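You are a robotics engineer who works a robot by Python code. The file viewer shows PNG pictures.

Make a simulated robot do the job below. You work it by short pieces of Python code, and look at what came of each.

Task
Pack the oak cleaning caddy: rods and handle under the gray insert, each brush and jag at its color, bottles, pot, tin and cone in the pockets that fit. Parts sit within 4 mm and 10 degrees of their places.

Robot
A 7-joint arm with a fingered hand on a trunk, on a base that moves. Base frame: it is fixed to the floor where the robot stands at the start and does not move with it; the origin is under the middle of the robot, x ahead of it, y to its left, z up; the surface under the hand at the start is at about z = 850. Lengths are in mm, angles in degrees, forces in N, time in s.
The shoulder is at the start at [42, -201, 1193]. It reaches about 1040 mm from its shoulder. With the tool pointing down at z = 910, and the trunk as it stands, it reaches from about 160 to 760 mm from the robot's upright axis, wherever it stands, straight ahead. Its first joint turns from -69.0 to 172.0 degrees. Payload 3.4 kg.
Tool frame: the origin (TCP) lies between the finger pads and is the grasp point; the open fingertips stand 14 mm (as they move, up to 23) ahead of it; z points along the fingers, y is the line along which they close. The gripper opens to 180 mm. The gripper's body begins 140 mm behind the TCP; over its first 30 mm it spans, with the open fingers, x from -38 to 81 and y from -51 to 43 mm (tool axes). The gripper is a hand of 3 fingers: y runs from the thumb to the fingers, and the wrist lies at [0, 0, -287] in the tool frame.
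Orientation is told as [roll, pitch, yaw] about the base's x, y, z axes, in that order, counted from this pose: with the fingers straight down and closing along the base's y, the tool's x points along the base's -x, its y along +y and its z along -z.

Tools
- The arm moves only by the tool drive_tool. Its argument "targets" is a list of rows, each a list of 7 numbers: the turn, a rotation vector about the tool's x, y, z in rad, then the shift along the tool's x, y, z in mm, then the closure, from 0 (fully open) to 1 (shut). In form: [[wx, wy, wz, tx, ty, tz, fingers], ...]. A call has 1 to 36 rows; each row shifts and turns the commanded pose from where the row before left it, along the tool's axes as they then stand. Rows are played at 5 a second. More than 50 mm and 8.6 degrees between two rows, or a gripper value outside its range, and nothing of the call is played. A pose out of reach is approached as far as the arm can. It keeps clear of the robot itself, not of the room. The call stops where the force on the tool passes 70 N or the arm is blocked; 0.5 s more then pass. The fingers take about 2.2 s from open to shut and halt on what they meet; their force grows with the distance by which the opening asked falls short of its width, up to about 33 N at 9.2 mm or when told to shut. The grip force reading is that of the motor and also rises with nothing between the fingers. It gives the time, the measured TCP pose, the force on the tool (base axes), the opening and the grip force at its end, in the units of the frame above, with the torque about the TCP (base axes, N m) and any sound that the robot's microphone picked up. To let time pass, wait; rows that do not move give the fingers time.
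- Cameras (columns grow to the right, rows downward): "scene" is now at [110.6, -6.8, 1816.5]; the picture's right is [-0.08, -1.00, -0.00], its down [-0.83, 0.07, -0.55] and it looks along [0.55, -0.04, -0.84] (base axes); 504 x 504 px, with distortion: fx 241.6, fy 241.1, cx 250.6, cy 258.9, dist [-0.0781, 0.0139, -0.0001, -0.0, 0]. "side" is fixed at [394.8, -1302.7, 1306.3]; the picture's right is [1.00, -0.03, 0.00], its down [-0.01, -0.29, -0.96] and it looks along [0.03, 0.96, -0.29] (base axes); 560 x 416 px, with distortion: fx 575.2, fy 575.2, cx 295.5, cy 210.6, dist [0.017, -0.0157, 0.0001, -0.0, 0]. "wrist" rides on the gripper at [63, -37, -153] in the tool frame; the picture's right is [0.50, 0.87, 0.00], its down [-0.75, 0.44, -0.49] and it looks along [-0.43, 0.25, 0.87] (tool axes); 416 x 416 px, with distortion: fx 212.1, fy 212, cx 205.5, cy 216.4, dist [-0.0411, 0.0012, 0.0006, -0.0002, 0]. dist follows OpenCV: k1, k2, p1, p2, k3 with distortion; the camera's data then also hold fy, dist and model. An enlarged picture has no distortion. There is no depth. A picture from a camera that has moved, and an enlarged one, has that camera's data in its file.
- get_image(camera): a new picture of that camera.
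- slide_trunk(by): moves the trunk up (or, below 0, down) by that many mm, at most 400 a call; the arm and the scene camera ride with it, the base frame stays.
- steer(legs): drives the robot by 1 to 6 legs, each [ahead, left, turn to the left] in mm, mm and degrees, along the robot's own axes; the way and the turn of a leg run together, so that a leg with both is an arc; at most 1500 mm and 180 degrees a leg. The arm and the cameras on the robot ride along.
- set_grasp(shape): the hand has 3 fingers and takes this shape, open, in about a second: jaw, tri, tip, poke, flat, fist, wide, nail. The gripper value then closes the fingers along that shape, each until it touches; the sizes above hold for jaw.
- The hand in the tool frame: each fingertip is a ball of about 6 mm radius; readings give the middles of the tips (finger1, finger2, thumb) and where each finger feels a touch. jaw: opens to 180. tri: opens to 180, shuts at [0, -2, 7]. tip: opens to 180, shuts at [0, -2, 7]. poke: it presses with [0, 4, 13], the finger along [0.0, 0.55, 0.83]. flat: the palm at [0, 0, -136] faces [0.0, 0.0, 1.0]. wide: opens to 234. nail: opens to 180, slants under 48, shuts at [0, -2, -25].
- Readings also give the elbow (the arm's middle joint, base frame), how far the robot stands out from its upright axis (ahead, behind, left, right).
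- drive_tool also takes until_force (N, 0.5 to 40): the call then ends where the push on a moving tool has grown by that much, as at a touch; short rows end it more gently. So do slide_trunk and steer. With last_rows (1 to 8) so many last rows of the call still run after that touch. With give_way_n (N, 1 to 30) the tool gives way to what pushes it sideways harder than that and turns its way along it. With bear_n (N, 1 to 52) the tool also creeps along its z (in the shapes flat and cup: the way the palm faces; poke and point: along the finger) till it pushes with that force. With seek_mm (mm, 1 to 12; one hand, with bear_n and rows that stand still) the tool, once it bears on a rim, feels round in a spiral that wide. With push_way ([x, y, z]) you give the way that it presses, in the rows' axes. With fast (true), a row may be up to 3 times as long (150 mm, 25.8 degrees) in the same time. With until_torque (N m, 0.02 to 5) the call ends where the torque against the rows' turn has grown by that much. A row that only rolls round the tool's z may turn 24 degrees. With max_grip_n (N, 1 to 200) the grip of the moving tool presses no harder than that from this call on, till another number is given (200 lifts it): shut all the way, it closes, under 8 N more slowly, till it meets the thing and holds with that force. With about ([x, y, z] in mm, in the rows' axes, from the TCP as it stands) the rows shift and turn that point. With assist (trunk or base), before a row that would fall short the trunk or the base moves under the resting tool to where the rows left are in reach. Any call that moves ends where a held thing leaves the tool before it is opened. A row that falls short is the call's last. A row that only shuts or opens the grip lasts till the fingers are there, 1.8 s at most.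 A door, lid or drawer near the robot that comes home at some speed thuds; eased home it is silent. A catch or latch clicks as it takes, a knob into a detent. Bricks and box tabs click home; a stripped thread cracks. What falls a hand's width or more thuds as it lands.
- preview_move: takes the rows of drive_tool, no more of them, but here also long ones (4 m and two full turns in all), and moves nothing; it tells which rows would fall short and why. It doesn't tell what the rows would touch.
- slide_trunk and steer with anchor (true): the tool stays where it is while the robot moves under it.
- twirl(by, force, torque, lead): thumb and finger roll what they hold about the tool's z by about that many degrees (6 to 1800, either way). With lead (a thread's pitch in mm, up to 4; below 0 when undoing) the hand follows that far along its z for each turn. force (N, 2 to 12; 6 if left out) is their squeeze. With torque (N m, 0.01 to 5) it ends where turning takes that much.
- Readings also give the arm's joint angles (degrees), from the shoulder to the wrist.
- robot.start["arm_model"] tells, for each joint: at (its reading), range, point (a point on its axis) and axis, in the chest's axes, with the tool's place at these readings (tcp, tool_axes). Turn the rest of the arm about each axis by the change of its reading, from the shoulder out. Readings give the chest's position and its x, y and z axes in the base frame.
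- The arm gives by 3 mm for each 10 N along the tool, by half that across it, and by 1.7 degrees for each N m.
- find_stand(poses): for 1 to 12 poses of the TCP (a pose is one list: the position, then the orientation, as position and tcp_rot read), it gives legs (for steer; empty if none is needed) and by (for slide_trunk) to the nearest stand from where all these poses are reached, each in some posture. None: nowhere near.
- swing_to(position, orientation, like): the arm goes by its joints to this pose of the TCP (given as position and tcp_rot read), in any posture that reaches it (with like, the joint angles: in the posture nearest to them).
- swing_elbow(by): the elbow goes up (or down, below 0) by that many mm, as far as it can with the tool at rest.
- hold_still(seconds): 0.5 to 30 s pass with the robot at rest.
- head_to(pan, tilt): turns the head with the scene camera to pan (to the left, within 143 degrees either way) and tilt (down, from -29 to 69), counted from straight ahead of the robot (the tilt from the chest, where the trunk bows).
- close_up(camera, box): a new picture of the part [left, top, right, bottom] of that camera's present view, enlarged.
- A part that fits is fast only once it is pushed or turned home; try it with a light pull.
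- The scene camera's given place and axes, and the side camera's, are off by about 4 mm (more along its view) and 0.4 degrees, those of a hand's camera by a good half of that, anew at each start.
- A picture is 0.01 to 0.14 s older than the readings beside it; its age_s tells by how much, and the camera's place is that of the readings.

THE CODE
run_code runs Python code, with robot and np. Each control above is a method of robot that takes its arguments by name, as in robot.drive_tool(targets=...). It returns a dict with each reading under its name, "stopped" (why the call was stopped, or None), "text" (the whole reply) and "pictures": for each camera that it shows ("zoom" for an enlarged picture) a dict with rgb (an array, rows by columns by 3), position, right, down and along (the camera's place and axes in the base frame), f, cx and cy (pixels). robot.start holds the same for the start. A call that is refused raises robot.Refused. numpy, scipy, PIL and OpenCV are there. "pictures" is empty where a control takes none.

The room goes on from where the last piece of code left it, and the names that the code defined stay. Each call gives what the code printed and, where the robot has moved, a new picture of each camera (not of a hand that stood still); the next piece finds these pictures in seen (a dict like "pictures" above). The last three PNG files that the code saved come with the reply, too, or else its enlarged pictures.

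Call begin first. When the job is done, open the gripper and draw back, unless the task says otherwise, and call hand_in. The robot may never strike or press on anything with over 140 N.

Request:
begin()

```text
The code runs in /workdir/runs/start0.
t: 0.0
position: [371.9, 240.0, 1052.6]
tcp_rot: [0.0, 0.0, 0.0]
force: [0.4, -0.4, 0.7]
torque: [0.01, 0.03, 0.02]
finger_gap: 179.8
grip_force: 0.1
shape: jaw
fingertips: [[82.9, 48.0, 6.4], [-83.3, 46.7, 6.0], [-0.8, -96.3, 7.0]]
joint angles: [92.6, -11.7, -66.1, 102.3, 93.8, -114.0, 24.4]
elbow: [412.8, -94.3, 1195.5]
trunk travel left (down, up): [-300.0, 242.0]
robot x, y, heading: [2.3, -3.3, 0.0]
stands out: [488.0, 256.0, 297.0, 271.0]
chest position: [26.4, -0.3, 1193.5]
chest axes: [[0.9972, 0.0, -0.0752], [0.0, 1.0, 0.0006], [0.0752, -0.0006, 0.9972]]
head pan, tilt: [-4.6, 56.5]
at 0 s; pictures: scene, wrist, side
```

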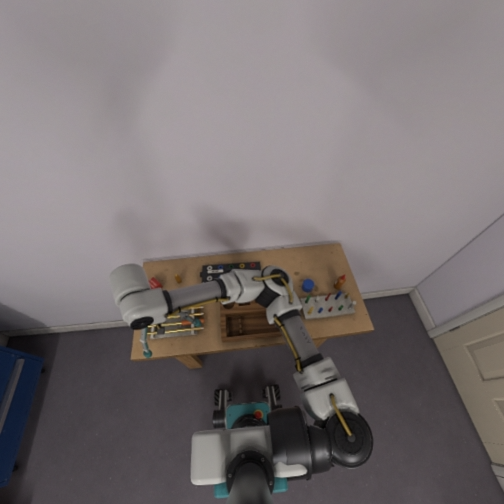

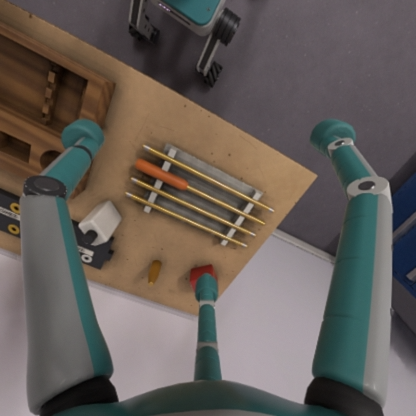

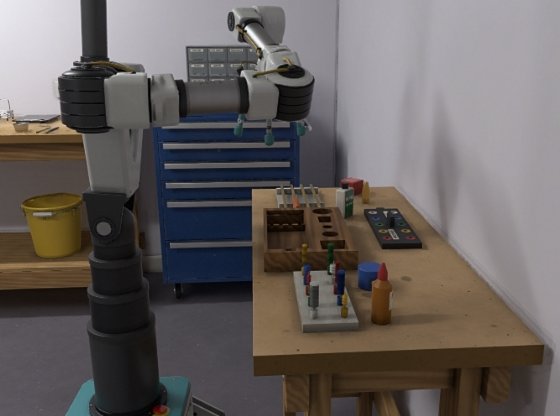

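```python
print(robot.start.keys())
print(robot.start['arm_model'])
print(robot.start['text'])
from PIL import Image
def sv(p,n):
    Image.fromarray(np.asarray(p['rgb']).astype('uint8')).save(n)
r=robot.close_up(camera='scene',box=[125,200,385,460]); sv(r['pictures']['zoom'],'a.png'); print(r['text']); print({k:v for k,v in r['pictures']['zoom'].items() if k!='rgb'}, r['pictures']['zoom']['rgb'].shape)
r=robot.close_up(camera='side',box=[250,160,450,360]); sv(r['pictures']['zoom'],'b.png')
r=robot.close_up(camera='wrist',box=[110,120,290,300]); sv(r['pictures']['zoom'],'c.png')
print({k:v for k,v in robot.start['pictures']['wrist'].items() if k!='rgb'})
```

```text
dict_keys(['stopped', 'text', 't', 'position', 'tcp_rot', 'force', 'torque', 'finger_gap', 'grip_force', 'shape', 'fingertips', 'joint angles', 'elbow', 'trunk travel left (down, up)', 'robot x, y, heading', 'stands out', 'chest position', 'chest axes', 'head pan, tilt', 'pictures', 'arm_model'])
{'at': [92.65, -11.67, -66.11, 102.27, 93.78, -113.99, 24.4], 'range': [[-66.0, 170.0], [-23.0, 147.0], [-147.0, 147.0], [2.0, 144.0], [-164.0, 164.0], [-115.0, 115.0], [-172.0, 172.0]], 'point': [[16.1, -125.4, 0.5], [16.1, -200.3, 0.5], [129.0, -176.9, 6.1], [385.9, -93.7, 31.7], [368.9, 13.4, 78.6], [330.6, 241.8, 174.0], [334.8, 241.8, 119.2]], 'axis': [[0.0, -1.0, 0.0006], [0.0494, -0.0006, -0.9988], [0.9781, 0.2023, 0.0482], [0.0367, -0.3961, 0.9175], [-0.408, 0.8322, 0.3755], [0.9079, 0.4133, 0.0704], [0.0775, -0.0006, -0.997]], 'slides': [False, False, False, False, False, False, False], 'tcp': [352.8, 241.6, -112.3], 'tool_axes': [[-0.997, -0.0002, -0.0775], [-0.0002, 1.0, -0.0006], [0.0775, -0.0006, -0.997]]}
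t: 0.0
position: [371.9, 240.0, 1052.6]
tcp_rot: [0.0, 0.0, 0.0]
force: [0.4, -0.4, 0.7]
torque: [0.01, 0.03, 0.02]
finger_gap: 179.8
grip_force: 0.1
shape: jaw
fingertips: [[82.9, 48.0, 6.4], [-83.3, 46.7, 6.0], [-0.8, -96.3, 7.0]]
joint angles: [92.6, -11.7, -66.1, 102.3, 93.8, -114.0, 24.4]
elbow: [412.8, -94.3, 1195.5]
trunk travel left (down, up): [-300.0, 242.0]
robot x, y, heading: [2.3, -3.3, 0.0]
stands out: [488.0, 256.0, 297.0, 271.0]
chest position: [26.4, -0.3, 1193.5]
chest axes: [[0.9972, 0.0, -0.0752], [0.0, 1.0, 0.0006], [0.0752, -0.0006, 0.9972]]
head pan, tilt: [-4.6, 56.5]
1.80 times; it has an f, cx and cy of its own
{'position': array([ 110.6,   -6.8, 1816.5]), 'right': array([-8.100e-02, -9.967e-01, -3.000e-04]), 'down': array([-0.8331,  0.0679, -0.5489]), 'along': array([ 0.5471, -0.0442, -0.8359]), 'f': 434.9, 'cx': 243.0, 'cy': 111.0, 'age_s': 0.132} (504, 504, 3)
{'position': array([ 307.8,  204.8, 1207. ]), 'right': array([-5.00e-01,  8.66e-01,  2.00e-04]), 'down': array([0.7546, 0.4356, 0.4909]), 'along': array([ 0.425 ,  0.2455, -0.8713]), 'f': 212.1, 'cx': 205.5, 'cy': 216.4, 'fy': 212.0, 'dist': array([-0.0411,  0.0012,  0.0006, -0.0002,  0.    ]), 'model': 'radial', 'age_s': 0.113}
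at 0 s; pictures: a.png, b.png, c.png
```

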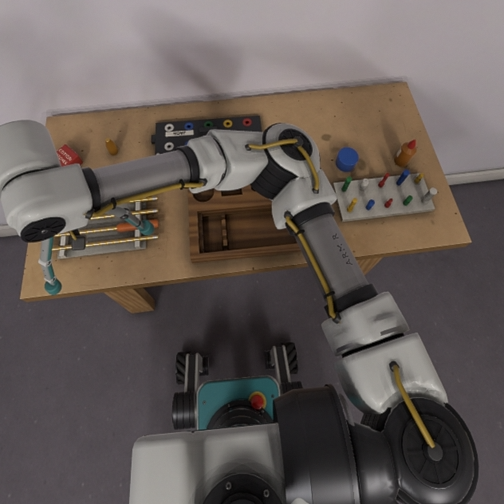

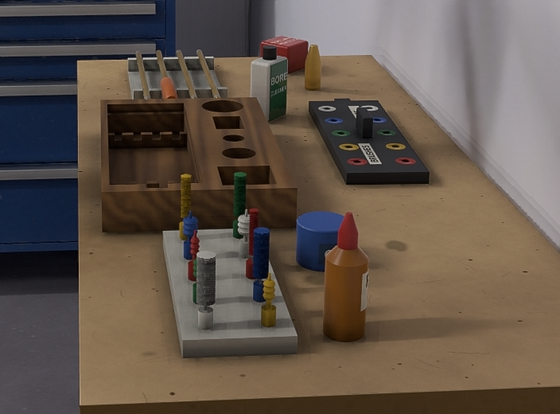

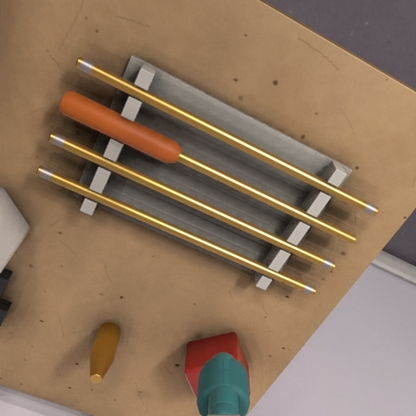

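```python
import cv2, math
from scipy.spatial.transform import Rotation as Rot
np.set_printoptions(precision=1,suppress=True,linewidth=160)
R0=np.diag([-1.,1,-1])
def Rof(rpy): return Rot.from_euler('xyz',rpy,degrees=True).as_matrix()@R0
def rpyof(R): return Rot.from_matrix(R@R0.T).as_euler('xyz',degrees=True)
S={'last':robot.start,'g':0.0}
def upd(r):
    if 'position' in r: S['last']=r
    return r
def pose():
    r=S['last']; return np.array(r['position'],float),Rof(r['tcp_rot'])
def brief(r):
    print('t',r['t'],'pos',r['position'],'rot',r['tcp_rot'],'F',r['force'],'gap',r['finger_gap'],'gf',r['grip_force'],'stop',r['stopped'])
def Kof(p):
    return np.array([[p['f'],0,p['cx']],[0,p.get('fy',p['f']),p['cy']],[0,0,1.]]), np.array(p.get('dist',[0,0,0,0,0]),float)
def Rc(p): return np.array([p['right'],p['down'],p['along']],float)
def ray(p,uv):
    K,d=Kof(p); n=cv2.undistortPointsIter(np.array([[uv]],float),K,d,None,None,(3,50,1e-9))[0,0]
    v=Rc(p).T@np.array([n[0],n[1],1.]); return np.array(p['position'],float),v/np.linalg.norm(v)
def onz(p,uv,z):
    o,v=ray(p,uv); return o+v*(z-o[2])/v[2]
def proj(p,X):
    K,d=Kof(p); X=np.atleast_2d(np.array(X,float)); Xc=(X-np.array(p['position']))@Rc(p).T
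    return cv2.projectPoints(Xc,np.zeros(3),np.zeros(3),K,d)[0][:,0]
def tri(obs):
    A=np.zeros((3,3));b=np.zeros(3);rs=[]
    for p,uv in obs:
        o,v=ray(p,uv);M=np.eye(3)-np.outer(v,v);A+=M;b+=M@o;rs.append((o,M))
    X=np.linalg.solve(A,b); return X,np.array([np.linalg.norm(M@(X-o)) for o,M in rs])
def zoom(cam,box,n=None):
    p=robot.close_up(camera=cam,box=[int(x) for x in box])['pictures']['zoom']
    if n: sv(p,n)
    return p
a=zoom('side',[270,180,363,250],'a.png')
b=zoom('side',[345,190,438,260],'b.png')
c=zoom('side',[285,235,405,340],'c.png')
print(robot.preview_move(targets=[[0,0,0,0,-240,-50,0]])['text'])
```

```text
every row is in reach
fingertips at the last pose, as now bent (base frame): [[288.0, 49.0, 1097.0], [454.0, 49.0, 1097.0], [371.0, -95.0, 1097.0]]
at 0 s; pictures: scene, wrist, side, a.png, b.png, c.png
```

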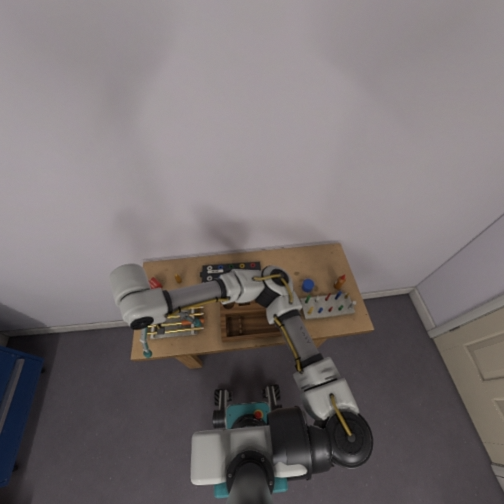

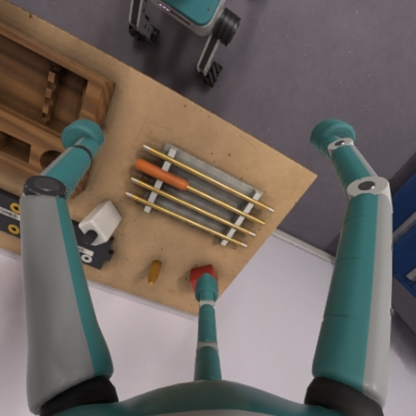

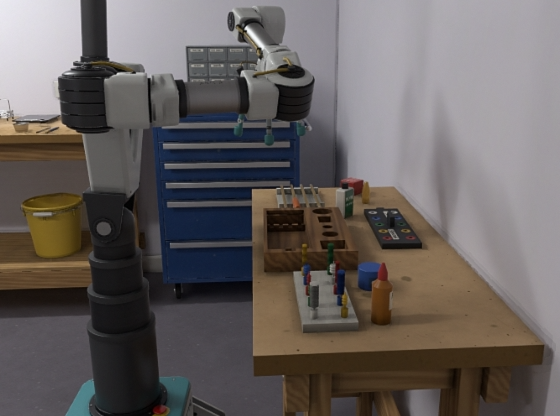

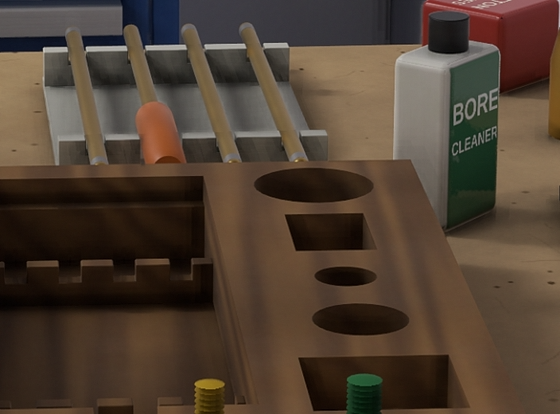

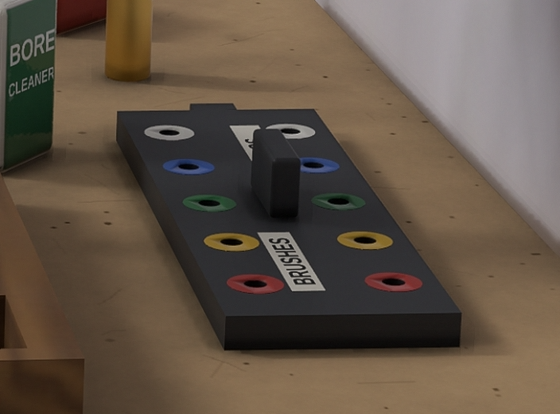

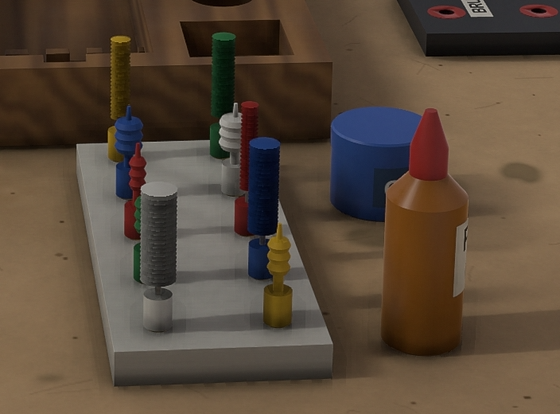

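```python
def rows_to(p0,Ra,p1,Rb,g,step=40,astep=7.5,nmin=1):
    p0=np.array(p0,float);p1=np.array(p1,float)
    rv=Rot.from_matrix(Ra.T@Rb).as_rotvec()
    n=int(max(nmin,math.ceil(np.linalg.norm(p1-p0)/step),math.ceil(np.degrees(np.linalg.norm(rv))/astep)))
    rows=[];R=Ra.copy()
    for i in range(n):
        d=R.T@((p1-p0)/n)
        rows.append([float(x) for x in list(rv/n)+list(d)+[g]])
        R=R@Rot.from_rotvec(rv/n).as_matrix()
    return rows
def go(p=None,R=None,g=None,step=40,astep=7.5,nmin=1,quiet=False,still=0,**kw):
    p0,Ra=pose()
    if p is None:p=p0
    if R is None:R=Ra
    R=np.array(R,float)
    if R.shape==(3,):R=Rof(R)
    if g is None:g=S['g']
    S['g']=g
    rows=rows_to(p0,Ra,p,R,g,step,astep,nmin)+[[0,0,0,0,0,0,g]]*still
    while rows:
        r=upd(robot.drive_tool(targets=rows[:36],**kw)); rows=rows[36:]
        if r['stopped']: break
    if not quiet or r['stopped']: brief(r)
    return r
def prev(p,R):
    p0,Ra=pose(); R=np.array(R,float)
    if R.shape==(3,):R=Rof(R)
    rv=Rot.from_matrix(Ra.T@R).as_rotvec()
    print(robot.preview_move(targets=[list(rv)+list(Ra.T@(np.array(p)-p0))+[S['g']]])['text'])
def img(cam,n=None):
    p=robot.get_image(camera=cam)['pictures'][cam]
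    if n: sv(p,n)
    return p
P={}
P['w0']=img('wrist');P['side0']=img('side');P['sc0']=img('scene')
r=go([400,0,1080],[0,0,0])
print(r['text'])
```

```text
t 2.9 pos [399.9, -0.4, 1082.9] rot [0.1, 0.1, 0.0] F [0.5, -0.3, 1.3] gap 179.8 gf 0.2 stop None
t: 2.9
position: [399.9, -0.4, 1082.9]
tcp_rot: [0.1, 0.1, 0.0]
force: [0.5, -0.3, 1.3]
torque: [0.02, -0.02, 0.0]
finger_gap: 179.8
grip_force: 0.2
shape: jaw
fingertips: [[82.9, 48.0, 6.4], [-83.3, 46.7, 6.0], [-0.8, -96.3, 7.0]]
joint angles: [108.6, 28.2, -73.3, 127.0, 114.8, -100.4, 12.9]
elbow: [380.7, -356.2, 1294.1]
joints allow a turn about the tool's z of: [200.0, -190.0]
trunk travel left (down, up): [-300.0, 242.0]
robot x, y, heading: [2.3, -3.5, 0.0]
stands out: [492.0, 256.0, 239.0, 433.0]
chest position: [24.3, -4.0, 1198.1]
chest axes: [[0.9974, 0.0002, -0.072], [0.0, 1.0, 0.0033], [0.072, -0.0033, 0.9974]]
head pan, tilt: [-4.6, 56.5]
at 3 s; pictures: scene, wrist, side
```

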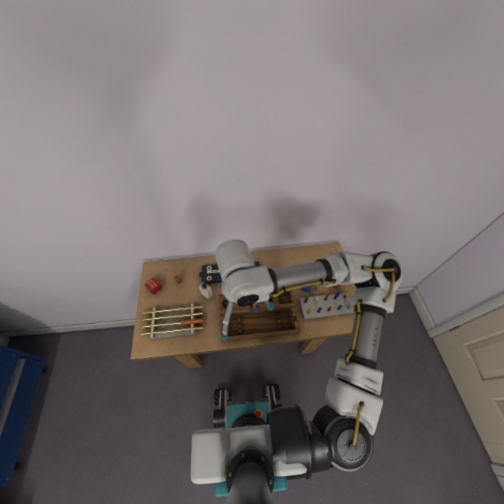

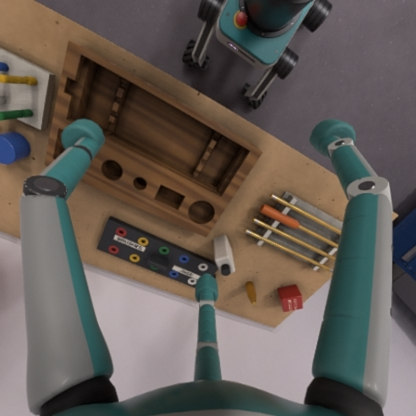

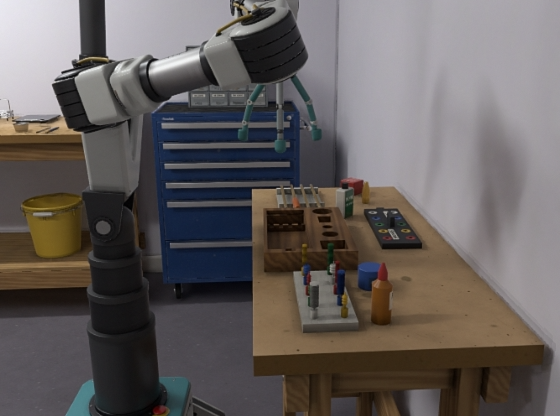

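```python
P['w1']=img('wrist')
P['w1a']=zoom('wrist',[50,30,270,250],'a.png')
P['w1b']=zoom('wrist',[90,180,230,320],'b.png')
P['w1c']=zoom('wrist',[200,210,320,330],'c.png')
```

```text
at 3 s; pictures: a.png, b.png, c.png
```

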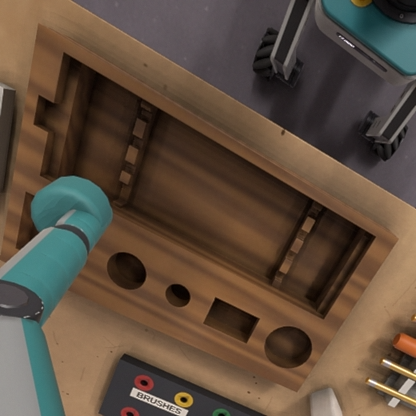

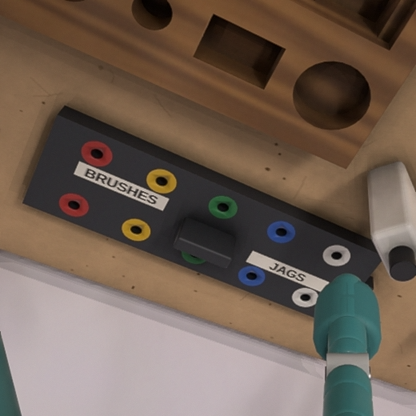

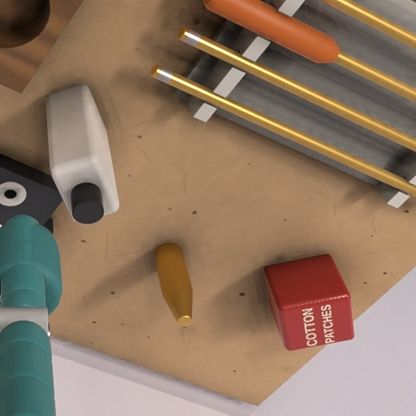

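```python
import time
from PIL import ImageDraw
def snap(cam='wrist',box=None,k=3):
    """tiles of enlarged pictures"""
    base=img(cam);H,W=base['rgb'].shape[:2]
    if box is None: box=[0,0,W,H]
    tw,th=W/k,H/k
    nx=max(1,math.ceil((box[2]-box[0]-tw)/(tw*0.88))+1);ny=max(1,math.ceil((box[3]-box[1]-th)/(th*0.88))+1)
    T=[]
    for x in (np.linspace(box[0],box[2]-tw,nx) if nx>1 else [(box[0]+box[2]-tw)/2]):
        for y in (np.linspace(box[1],box[3]-th,ny) if ny>1 else [(box[1]+box[3]-th)/2]):
            x=min(max(x,0),W-tw);y=min(max(y,0),H-th)
            T.append(zoom(cam,[x,y,x+tw,y+th]))
    return {'base':base,'tiles':T,'pose':pose()}
def sample(sn,X):
    sh=X.shape[:2];Xf=X.reshape(-1,3);out=np.zeros(sh+(3,),np.uint8)
    if 'tiles' not in sn: sn={'base':sn,'tiles':[]}
    best=np.full(sh,-1e9)
    for i,p in enumerate([sn['base']]+sn['tiles']):
        Xc=(Xf-np.array(p['position']))@Rc(p).T
        x=Xc[:,0]/Xc[:,2];y=Xc[:,1]/Xc[:,2]
        if 'dist' in p:
            k1,k2,p1,p2,k3=p['dist'];r2=x*x+y*y;f=1+k1*r2+k2*r2*r2
            x,y=x*f+2*p1*x*y+p2*(r2+2*x*x),y*f+p1*(r2+2*y*y)+2*p2*x*y
        u=(p['f']*x+p['cx']).reshape(sh).astype(np.float32);v=(p.get('fy',p['f'])*y+p['cy']).reshape(sh).astype(np.float32)
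        H,W=p['rgb'].shape[:2]
        m=np.minimum(np.minimum(u,W-1-u),np.minimum(v,H-1-v))
        sc=np.where((m>=0)&(Xc[:,2].reshape(sh)>0),m+(1000 if i else 0),-1e10)
        w=sc>best
        if w.any():
            im=cv2.remap(np.asarray(p['rgb']).astype(np.uint8),u,v,cv2.INTER_CUBIC)
            out[w]=im[w];best=np.maximum(best,sc)
    return out
def ortho(sn,z,xr,yr,res=0.4,n=None,grid=20,gain=1.0,marks=None):
    # picture: up=+x, right=-y
    xs=np.arange(xr[1],xr[0],-res);ys=np.arange(yr[1],yr[0],-res)
    X=np.stack([np.repeat(xs[:,None],len(ys),1),np.repeat(ys[None],len(xs),0),np.full((len(xs),len(ys)),z)],-1)
    o=sample(sn,X)
    if gain!=1: o=(255*np.clip(o/255.,0,1)**(1/gain)).astype(np.uint8)
    if n:
        im=Image.fromarray(o);d=ImageDraw.Draw(im,'RGBA')
        if grid:
            for x in range(int(math.ceil(xr[0]/grid)*grid),int(xr[1]),grid):
                v=(xr[1]-x)/res;d.line([0,v,im.width,v],fill=(0,255,255,50));d.text((1,v-10),str(x),fill=(255,255,0,255))
            for y in range(int(math.ceil(yr[0]/grid)*grid),int(yr[1]),grid):
                u=(yr[1]-y)/res;d.line([u,0,u,im.height],fill=(0,255,255,50));d.text((u+1,1),str(y),fill=(255,255,0,255))
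        for m in (marks if marks is not None else []):
            u=(yr[1]-m[1])/res;v=(xr[1]-m[0])/res
            d.line([u-5,v,u+5,v],fill=(255,0,255,255));d.line([u,v-5,u,v+5],fill=(255,0,255,255))
        im.save(n)
    return o
t0=time.time()
SN={}
SN['a']=snap('wrist',[0,20,360,330],3)
print(time.time()-t0,len(SN['a']['tiles']))
ortho(SN['a'],850,[280,680],[-260,460],0.6,'a.png',grid=50)
print(robot.hold_still(seconds=0.5)['t'])
```

```text
7.931448698043823 9
3.4
at 3 s; pictures: scene, wrist, side, a.png
```

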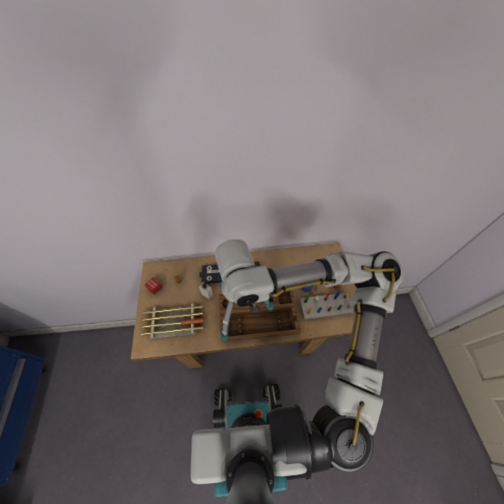

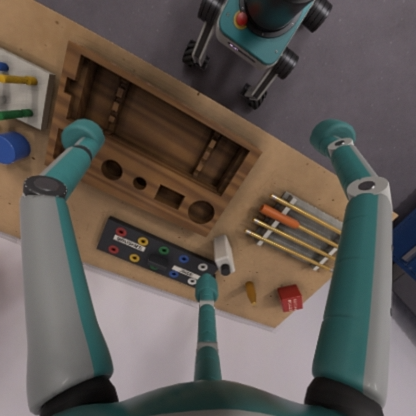

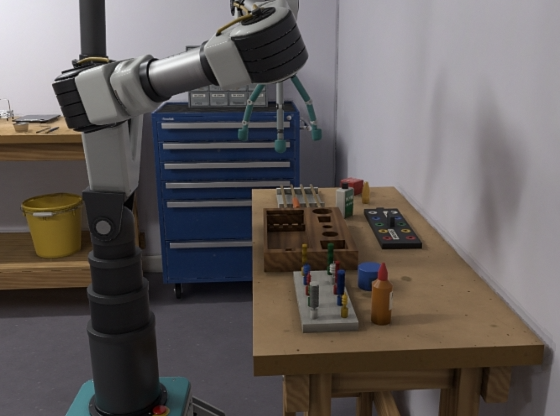

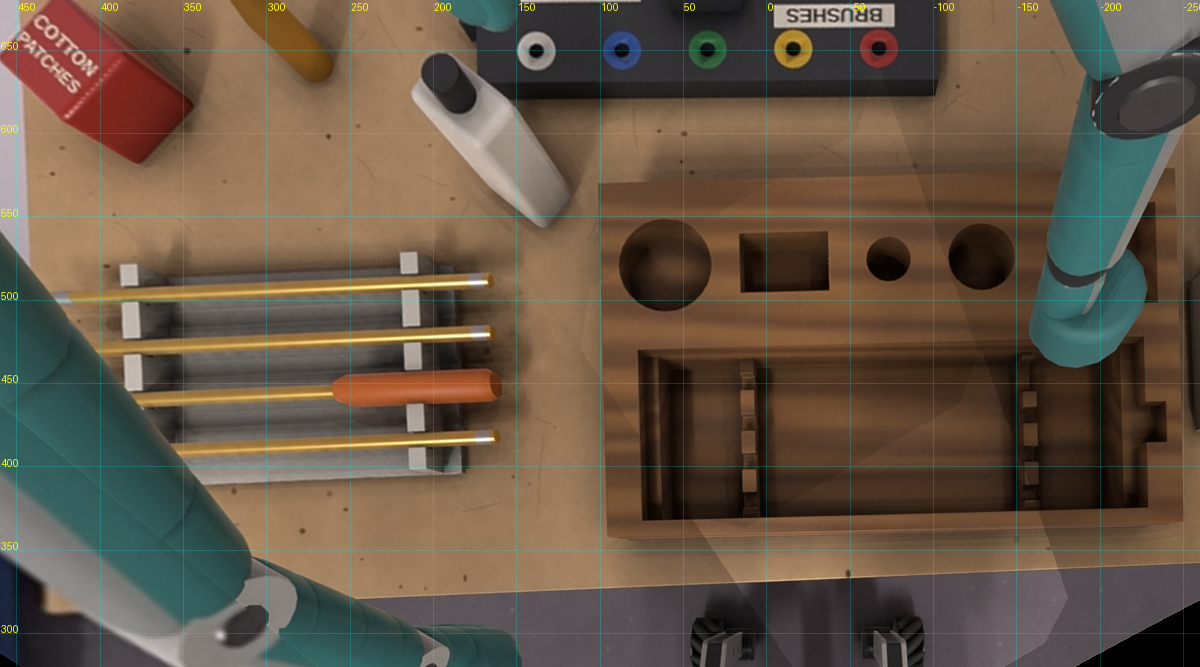

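```python
go([440,-310,1040],[0,0,0],still=2)
SN['b']=snap('wrist',[60,20,350,330],3)
ortho(SN['b'],865,[330,700],[-560,-130],0.45,'a.png',grid=50)
go([440,-30,1020],[0,0,0],still=2)
SN['c']=snap('wrist',[0,0,380,330],3)
ortho(SN['c'],905,[330,600],[-260,120],0.33,'b.png',grid=50,gain=1.5)
```

```text
t 6.6 pos [439.3, -309.4, 1037.7] rot [0.1, 0.1, 0.0] F [0.1, 0.2, 0.8] gap 179.8 gf 0.1 stop None
t 9.0 pos [440.0, -29.1, 1020.7] rot [0.1, 0.1, 0.0] F [-0.4, -0.3, -1.2] gap 179.8 gf 0.0 stop None
at 9 s; pictures: scene, wrist, side, a.png, b.png
```

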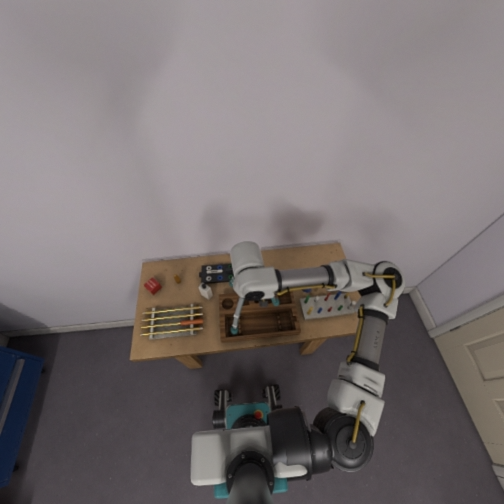

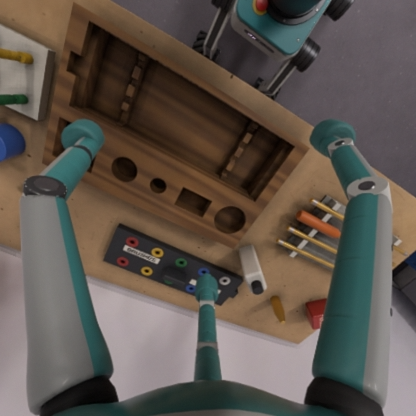

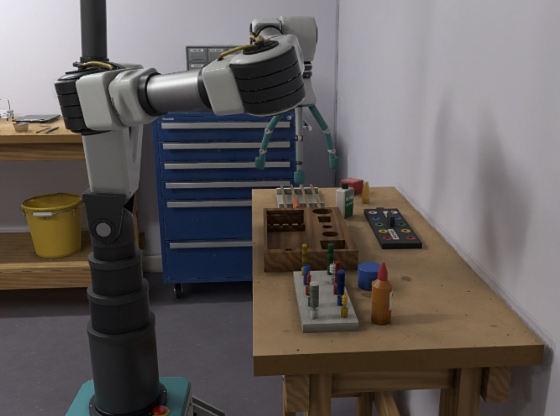

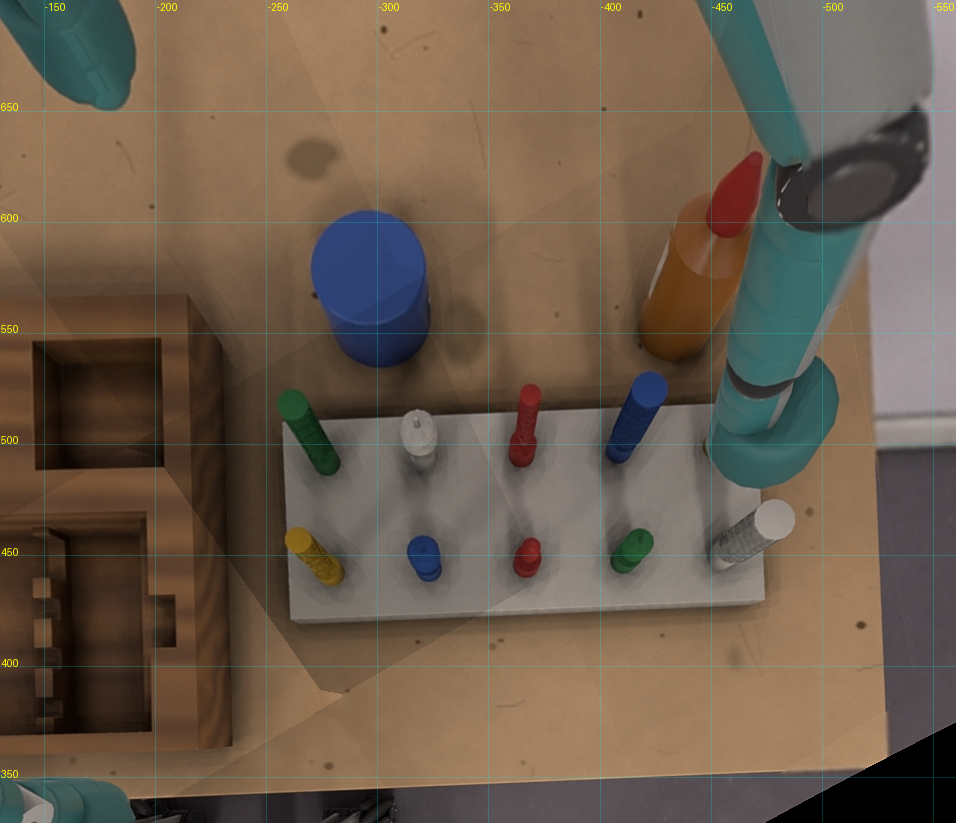

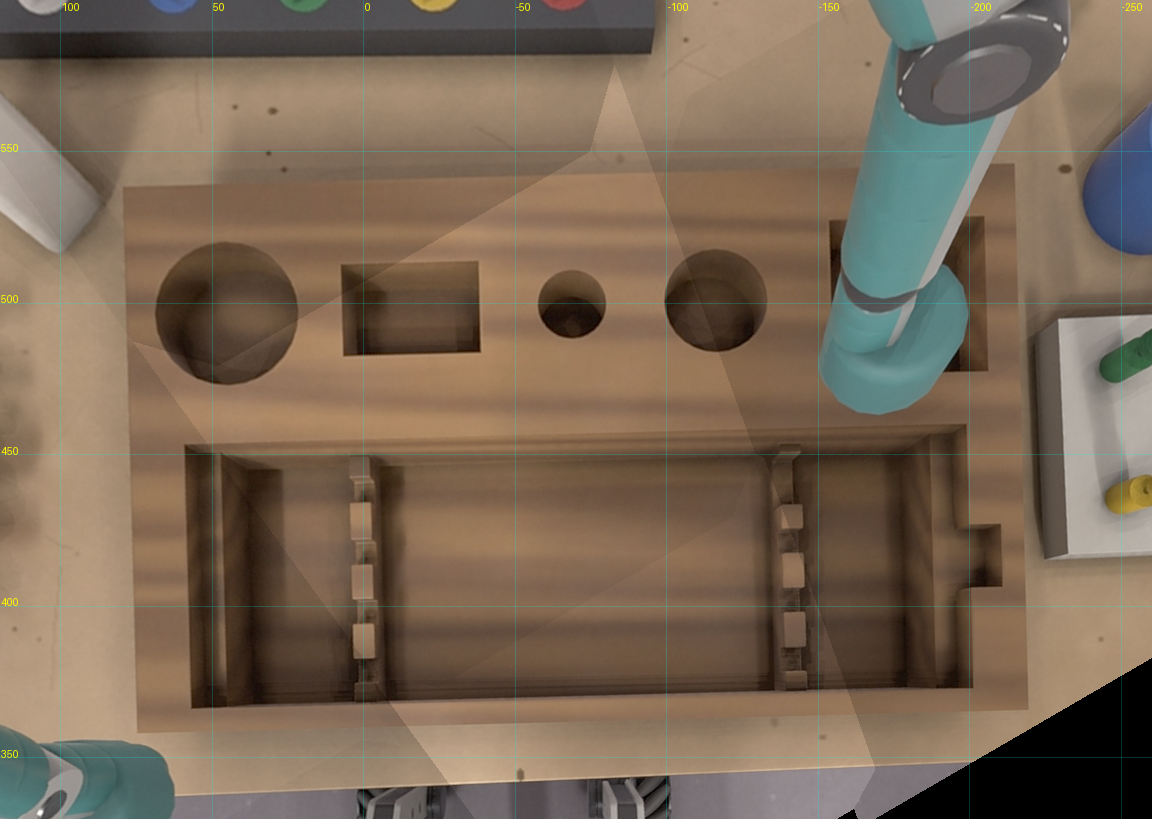

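```python
go([520,-30,1030],[0,0,-90],still=2)
print(S['last']['joint angles'])
SN['d']=snap('wrist',[0,0,380,330],3)
go([520,-30,1030],[0,0,-180],still=2)
print(S['last']['joint angles'])
SN['e']=snap('wrist',[0,0,380,330],3)
ortho(SN['d'],900,[330,720],[-280,240],0.5,'a.png',grid=50,gain=1.5)
ortho(SN['e'],900,[330,720],[-280,240],0.5,'b.png',grid=50,gain=1.5)
```

```text
t 12.2 pos [520.5, -29.2, 1031.8] rot [0.3, -0.1, -90.2] F [-0.6, 0.5, -0.3] gap 179.8 gf 0.0 stop None
[107.1, 29.9, -84.8, 112.6, 104.5, -96.5, 84.2]
t 15.5 pos [520.2, -31.9, 1028.9] rot [0.1, 0.0, -179.6] F [-0.3, -0.3, -0.2] gap 179.8 gf 0.1 stop None
[113.9, 30.0, -92.9, 112.6, 108.2, -90.2, 171.8]
at 15 s; pictures: scene, wrist, side, a.png, b.png
```

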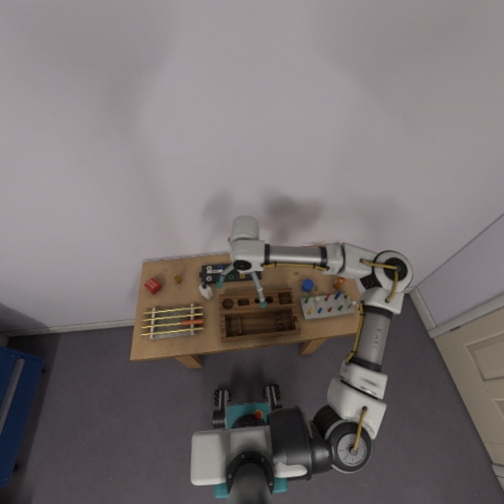

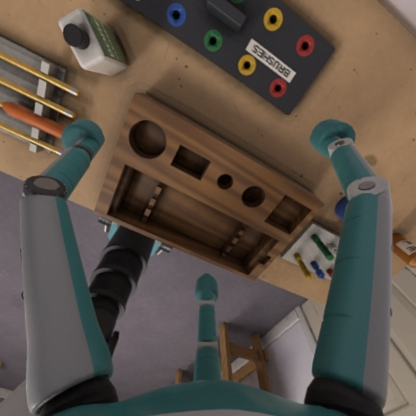

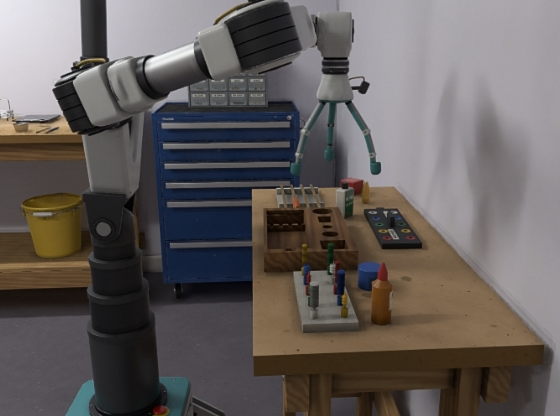

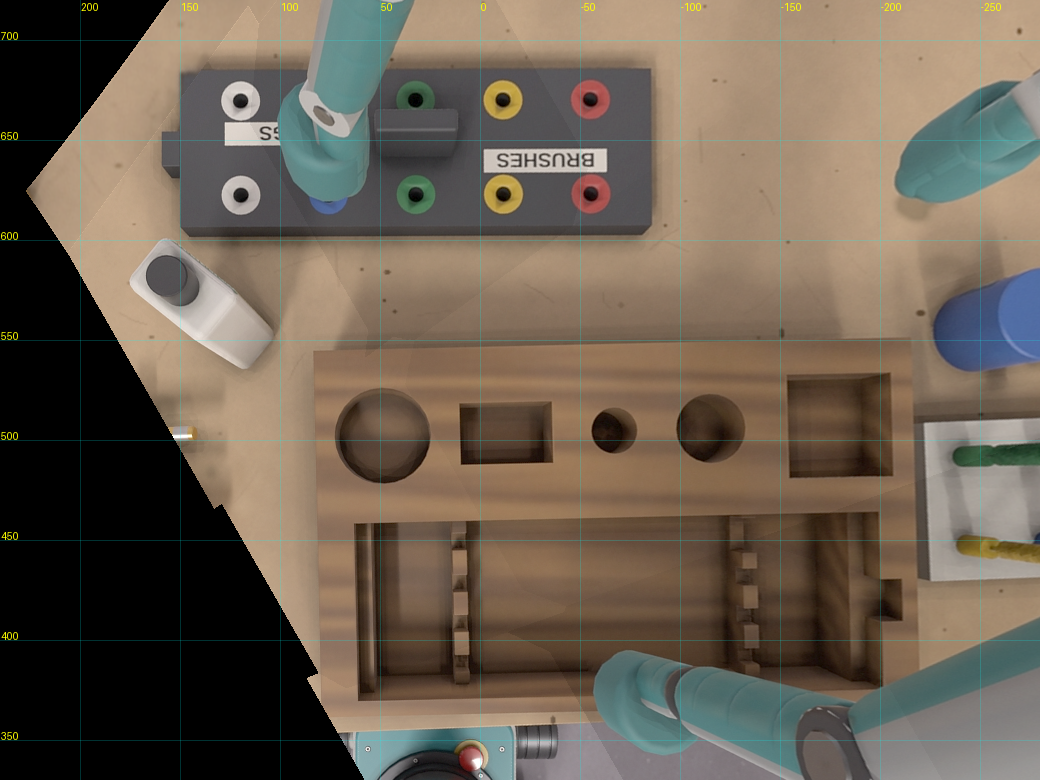

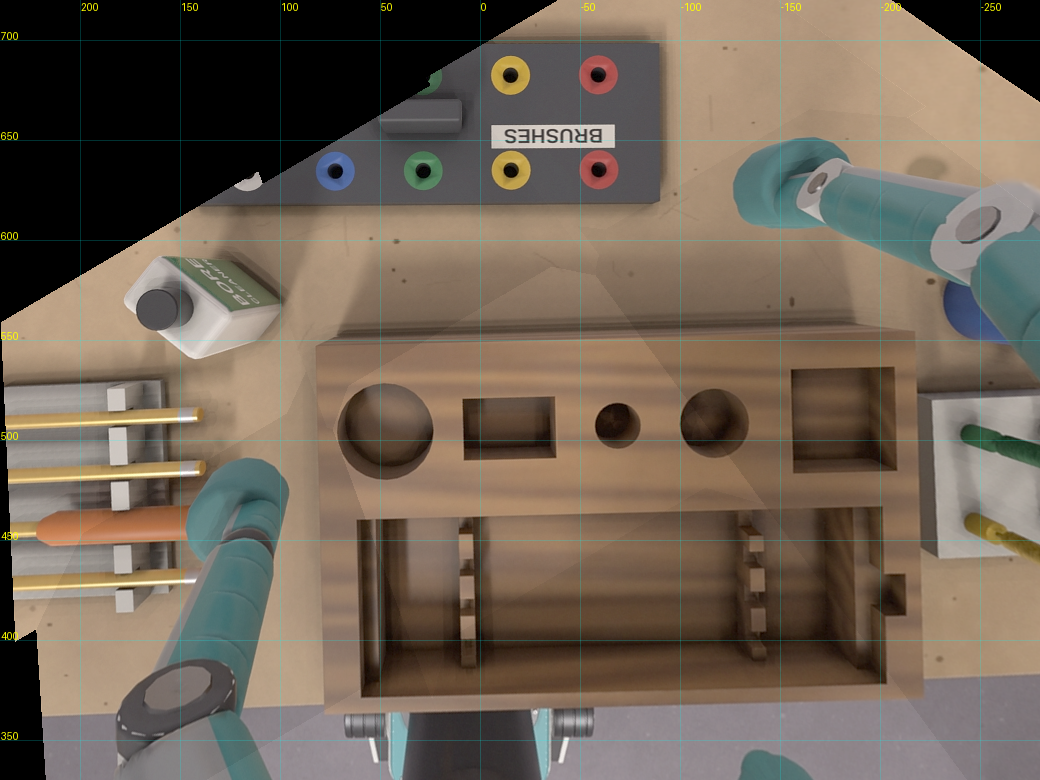

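```python
go([600,60,1030],[0,0,-135],still=2)
SN['f']=snap('wrist',[0,0,380,330],3)
go([600,200,1030],[0,0,0],still=2)
print(S['last']['joint angles'])
SN['g']=snap('wrist',[0,0,380,330],3)
go([520,0,1030],[0,0,90],still=2)
print(S['last']['joint angles'])
SN['h']=snap('wrist',[0,0,380,330],3)
ortho(SN['g'],850,[330,760],[-150,460],0.55,'a.png',grid=50,gain=1.2)
ortho(SN['h'],850,[330,760],[-280,340],0.55,'b.png',grid=50,gain=1.2)
```

```text
t 17.6 pos [600.4, 60.5, 1030.3] rot [0.1, 0.2, -135.1] F [-0.4, 1.4, -0.3] gap 179.8 gf 0.1 stop None
t 22.1 pos [600.0, 202.2, 1030.2] rot [0.0, 0.4, 0.0] F [0.9, 0.0, 0.1] gap 179.8 gf 0.0 stop None
[102.7, -8.8, -81.8, 65.3, 95.0, -99.8, -14.9]
t 25.1 pos [519.9, -4.3, 1030.2] rot [-0.3, -0.1, 89.9] F [-0.5, -0.1, 0.9] gap 179.8 gf 0.0 stop None
[101.0, 26.0, -78.6, 111.3, 100.8, -101.0, -92.9]
at 25 s; pictures: scene, wrist, side, a.png, b.png
```

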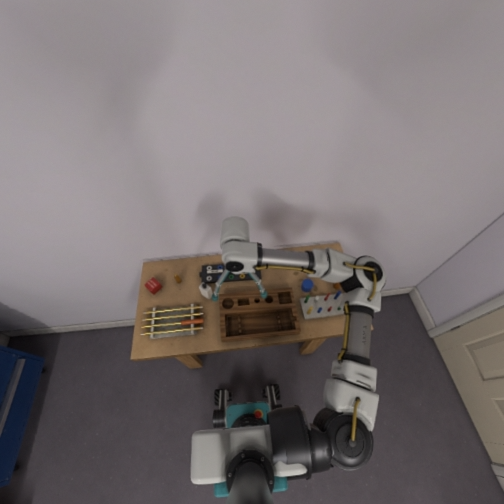

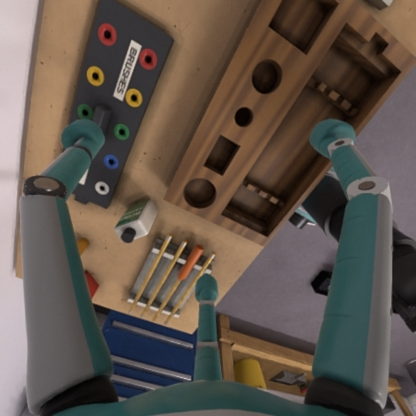

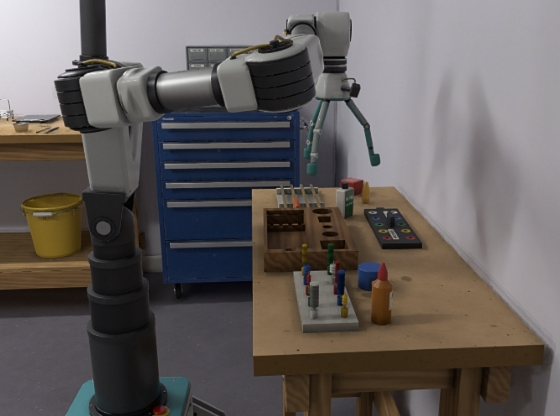

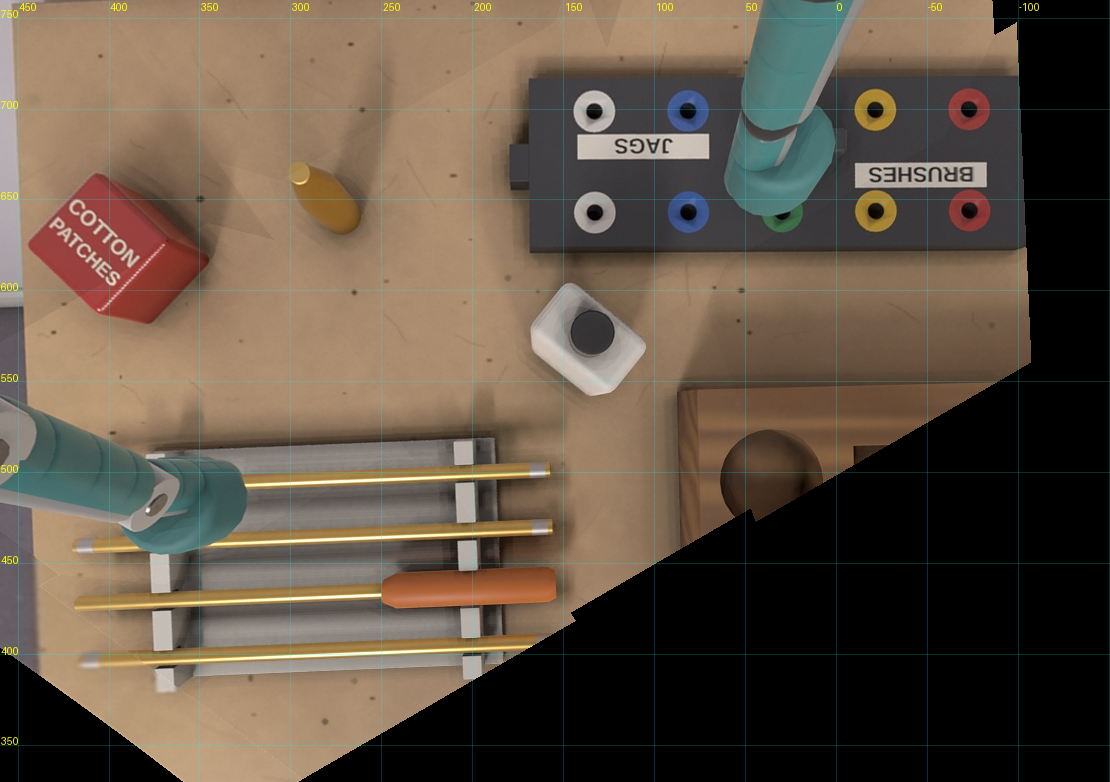

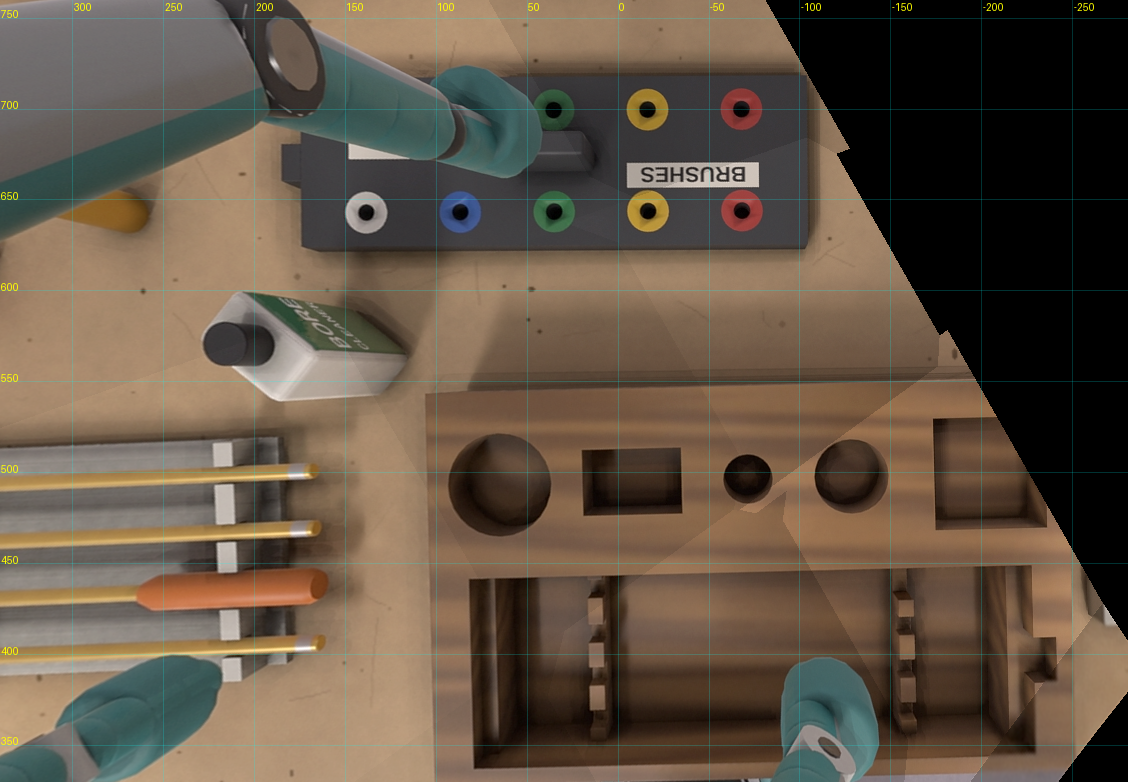

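```python
from scipy.optimize import least_squares
keys=['a','b','c','d','e','f','g','h']
xr=[330,780];yr=[-520,460];res=0.5;Z=865
sift=cv2.SIFT_create(contrastThreshold=0.015)
F={}
for k in keys:
    o=ortho(SN[k],Z,xr,yr,res)
    g=cv2.cvtColor(o,cv2.COLOR_RGB2GRAY)
    kp=sift.detect(g,None)
    seen_=set();kk=[]
    for q in kp:
        t=(round(q.pt[0],1),round(q.pt[1],1))
        if t in seen_: continue
        seen_.add(t);q.angle=0;kk.append(q)
    kp,de=sift.compute(g,kk)
    W=np.array([[xr[1]-(q.pt[1]-0.25)*res,yr[1]-(q.pt[0]-0.25)*res,Z] for q in kp])
    F[k]=(W,de,np.array([q.size for q in kp]))
M=[]
for i,a in enumerate(keys):
    for b in keys[i+1:]:
        ms=cv2.BFMatcher().knnMatch(F[a][1],F[b][1],k=2)
        ca=np.array(SN[a]['base']['position']);cb=np.array(SN[b]['base']['position'])
        n=0
        for m,m2 in ms:
            if m.distance>0.7*m2.distance or F[a][2][m.queryIdx]>25: continue
            A=F[a][0][m.queryIdx];B=F[b][0][m.trainIdx]
            va=(A-ca)/np.linalg.norm(A-ca);vb=(B-cb)/np.linalg.norm(B-cb)
            Ma=np.eye(3)-np.outer(va,va);Mb=np.eye(3)-np.outer(vb,vb)
            X=np.linalg.solve(Ma+Mb,Ma@ca+Mb@cb)
            if np.linalg.norm(Ma@(X-ca))<3 and 835<X[2]<915:
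                M.append((a,b,va,vb));n+=1
        print(a,b,n,end='; ')
def corr(x,k,v):
    p=SN[k]['base'];R=Rc(p)
    return np.array(p['position'])+R.T@x[3:6], (R.T@Rot.from_rotvec(x[:3]*1e-3).as_matrix()@R@v.T).T
grp={}
for a,b,va,vb in M: grp.setdefault((a,b),[]).append((va,vb))
grp={k:(np.array([q[0] for q in v]),np.array([q[1] for q in v])) for k,v in grp.items()}
def resid(x):
    out=[]
    for (a,b),(va,vb) in grp.items():
        ca,wa=corr(x,a,va);cb,wb=corr(x,b,vb)
        n=np.cross(wa,wb);n/=np.linalg.norm(n,axis=1)[:,None]
        out.append(n@(cb-ca))
    return np.concatenate(out+[x[3:6]*0.1,x[:3]*0.05])
r0=resid(np.zeros(6));sol=least_squares(resid,np.zeros(6),loss='cauchy',f_scale=0.3)
print();print(len(M),np.median(abs(r0)),np.median(abs(sol.fun)),np.round(sol.x,2))
print(np.sqrt(np.diag(np.linalg.inv(sol.jac.T@sol.jac)))*0.3)
```

```text
a b 127; a c 284; a d 120; a e 73; a f 97; a g 125; a h 108; b c 93; b d 68; b e 51; b f 70; b g 62; b h 53; c d 125; c e 81; c f 79; c g 79; c h 128; d e 128; d f 127; d g 87; d h 104; e f 134; e g 85; e h 168; f g 148; f h 108; g h 120; 
3032 1.0308961801764231 0.5959682585255351 [ -0.7   1.4  -2.1  -1.1  26.4 -47.6]
[0.2 0.2 0.1 0.1 1.5 2.6]
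at 25 s; pictures: none, as the robot has not moved
```

```python
def corr2(x,k,v):
    p=SN[k]['base'];R=Rc(p);i=keys.index(k);e=x[6+6*i:12+6*i]
    return np.array(p['position'])+R.T@x[3:6]+e[3:], (Rot.from_rotvec(e[:3]*1e-3).as_matrix()@R.T@Rot.from_rotvec(x[:3]*1e-3).as_matrix()@R@v.T).T
def resid2(x):
    out=[]
    for (a,b),(va,vb) in grp.items():
        ca,wa=corr2(x,a,va);cb,wb=corr2(x,b,vb)
        n=np.cross(wa,wb);n/=np.linalg.norm(n,axis=1)[:,None]
        r=n@(cb-ca)/0.3
        out.append(np.sign(r)*np.sqrt(np.log1p(r*r)))
    e=x[6:].reshape(-1,6)
    return np.concatenate(out+[x[3:6]/2.5,x[:3]/4,[x[3:6]@np.array([0,-.49,.87])*10],e[:,:3].ravel()/1.0,e[:,3:].ravel()/0.4])
sol=least_squares(resid2,np.zeros(6+6*len(keys)))
print(np.median(abs(sol.fun))*0.3,np.round(sol.x[:6],2));print(np.round(sol.x[6:].reshape(-1,6),2))
print(np.sqrt(np.diag(np.linalg.inv(sol.jac.T@sol.jac)))[:6])
for k in keys:
    p=SN[k]['base'];pp,R=SN[k]['pose']
    print(k,R.T@(np.array(p['position'])-pp),[np.round(np.array(t['position'])-p['position'],2).tolist() for t in SN[k]['tiles'][:2]],p['age_s'])
```

```text
0.0909641122412597 [-0.2  2.3 -1.2 -1.4 -0.7 -0.4]
[[ 0.1  0.2 -1.2  0.  -0.4 -0.1]
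 [ 0.1 -0.6 -0.6  0.4  0.6  0.2]
 [-0.6  1.5 -1.5 -0.8 -0.3 -0.3]
 [ 0.  -1.3  1.5 -0.3  0.1  0.6]
 [-0.6  0.4  0.1 -0.2 -0.1 -0.8]
 [ 0.8  0.3  1.4  0.7  0.2  0.1]
 [-0.5 -0.9  0.4  0.4 -0.4  0.6]
 [ 0.1 -0.1  0.1 -0.3  0.3 -0.3]]
[0.4 0.6 1.  0.2 0.2 0.1]
a [  63.8  -36.  -153. ] [[0.0, 0.0, 0.0], [0.0, 0.0, 0.0]] 0.13
b [  63.3  -36.1 -153.3] [[0.0, 0.0, 0.0], [0.0, 0.0, 0.0]] 0.108
c [  63.   -36.8 -153.8] [[0.0, 0.0, 0.0], [0.0, 0.0, 0.0]] 0.125
d [  63.9  -35.9 -152.6] [[0.0, 0.0, 0.0], [0.0, 0.0, 0.0]] 0.109
e [  63.2  -38.6 -154. ] [[0.0, 0.0, 0.0], [0.0, 0.0, 0.0]] 0.11
f [  62.7  -37.9 -153.7] [[0.0, 0.0, 0.0], [0.0, 0.0, 0.0]] 0.127
g [  64.6  -36.3 -152.1] [[0.0, 0.0, 0.0], [0.0, 0.0, 0.0]] 0.112
h [  61.3  -35.8 -153.4] [[0.0, 0.0, 0.0], [0.0, 0.0, 0.0]] 0.129
at 25 s; pictures: none, as the robot has not moved
```

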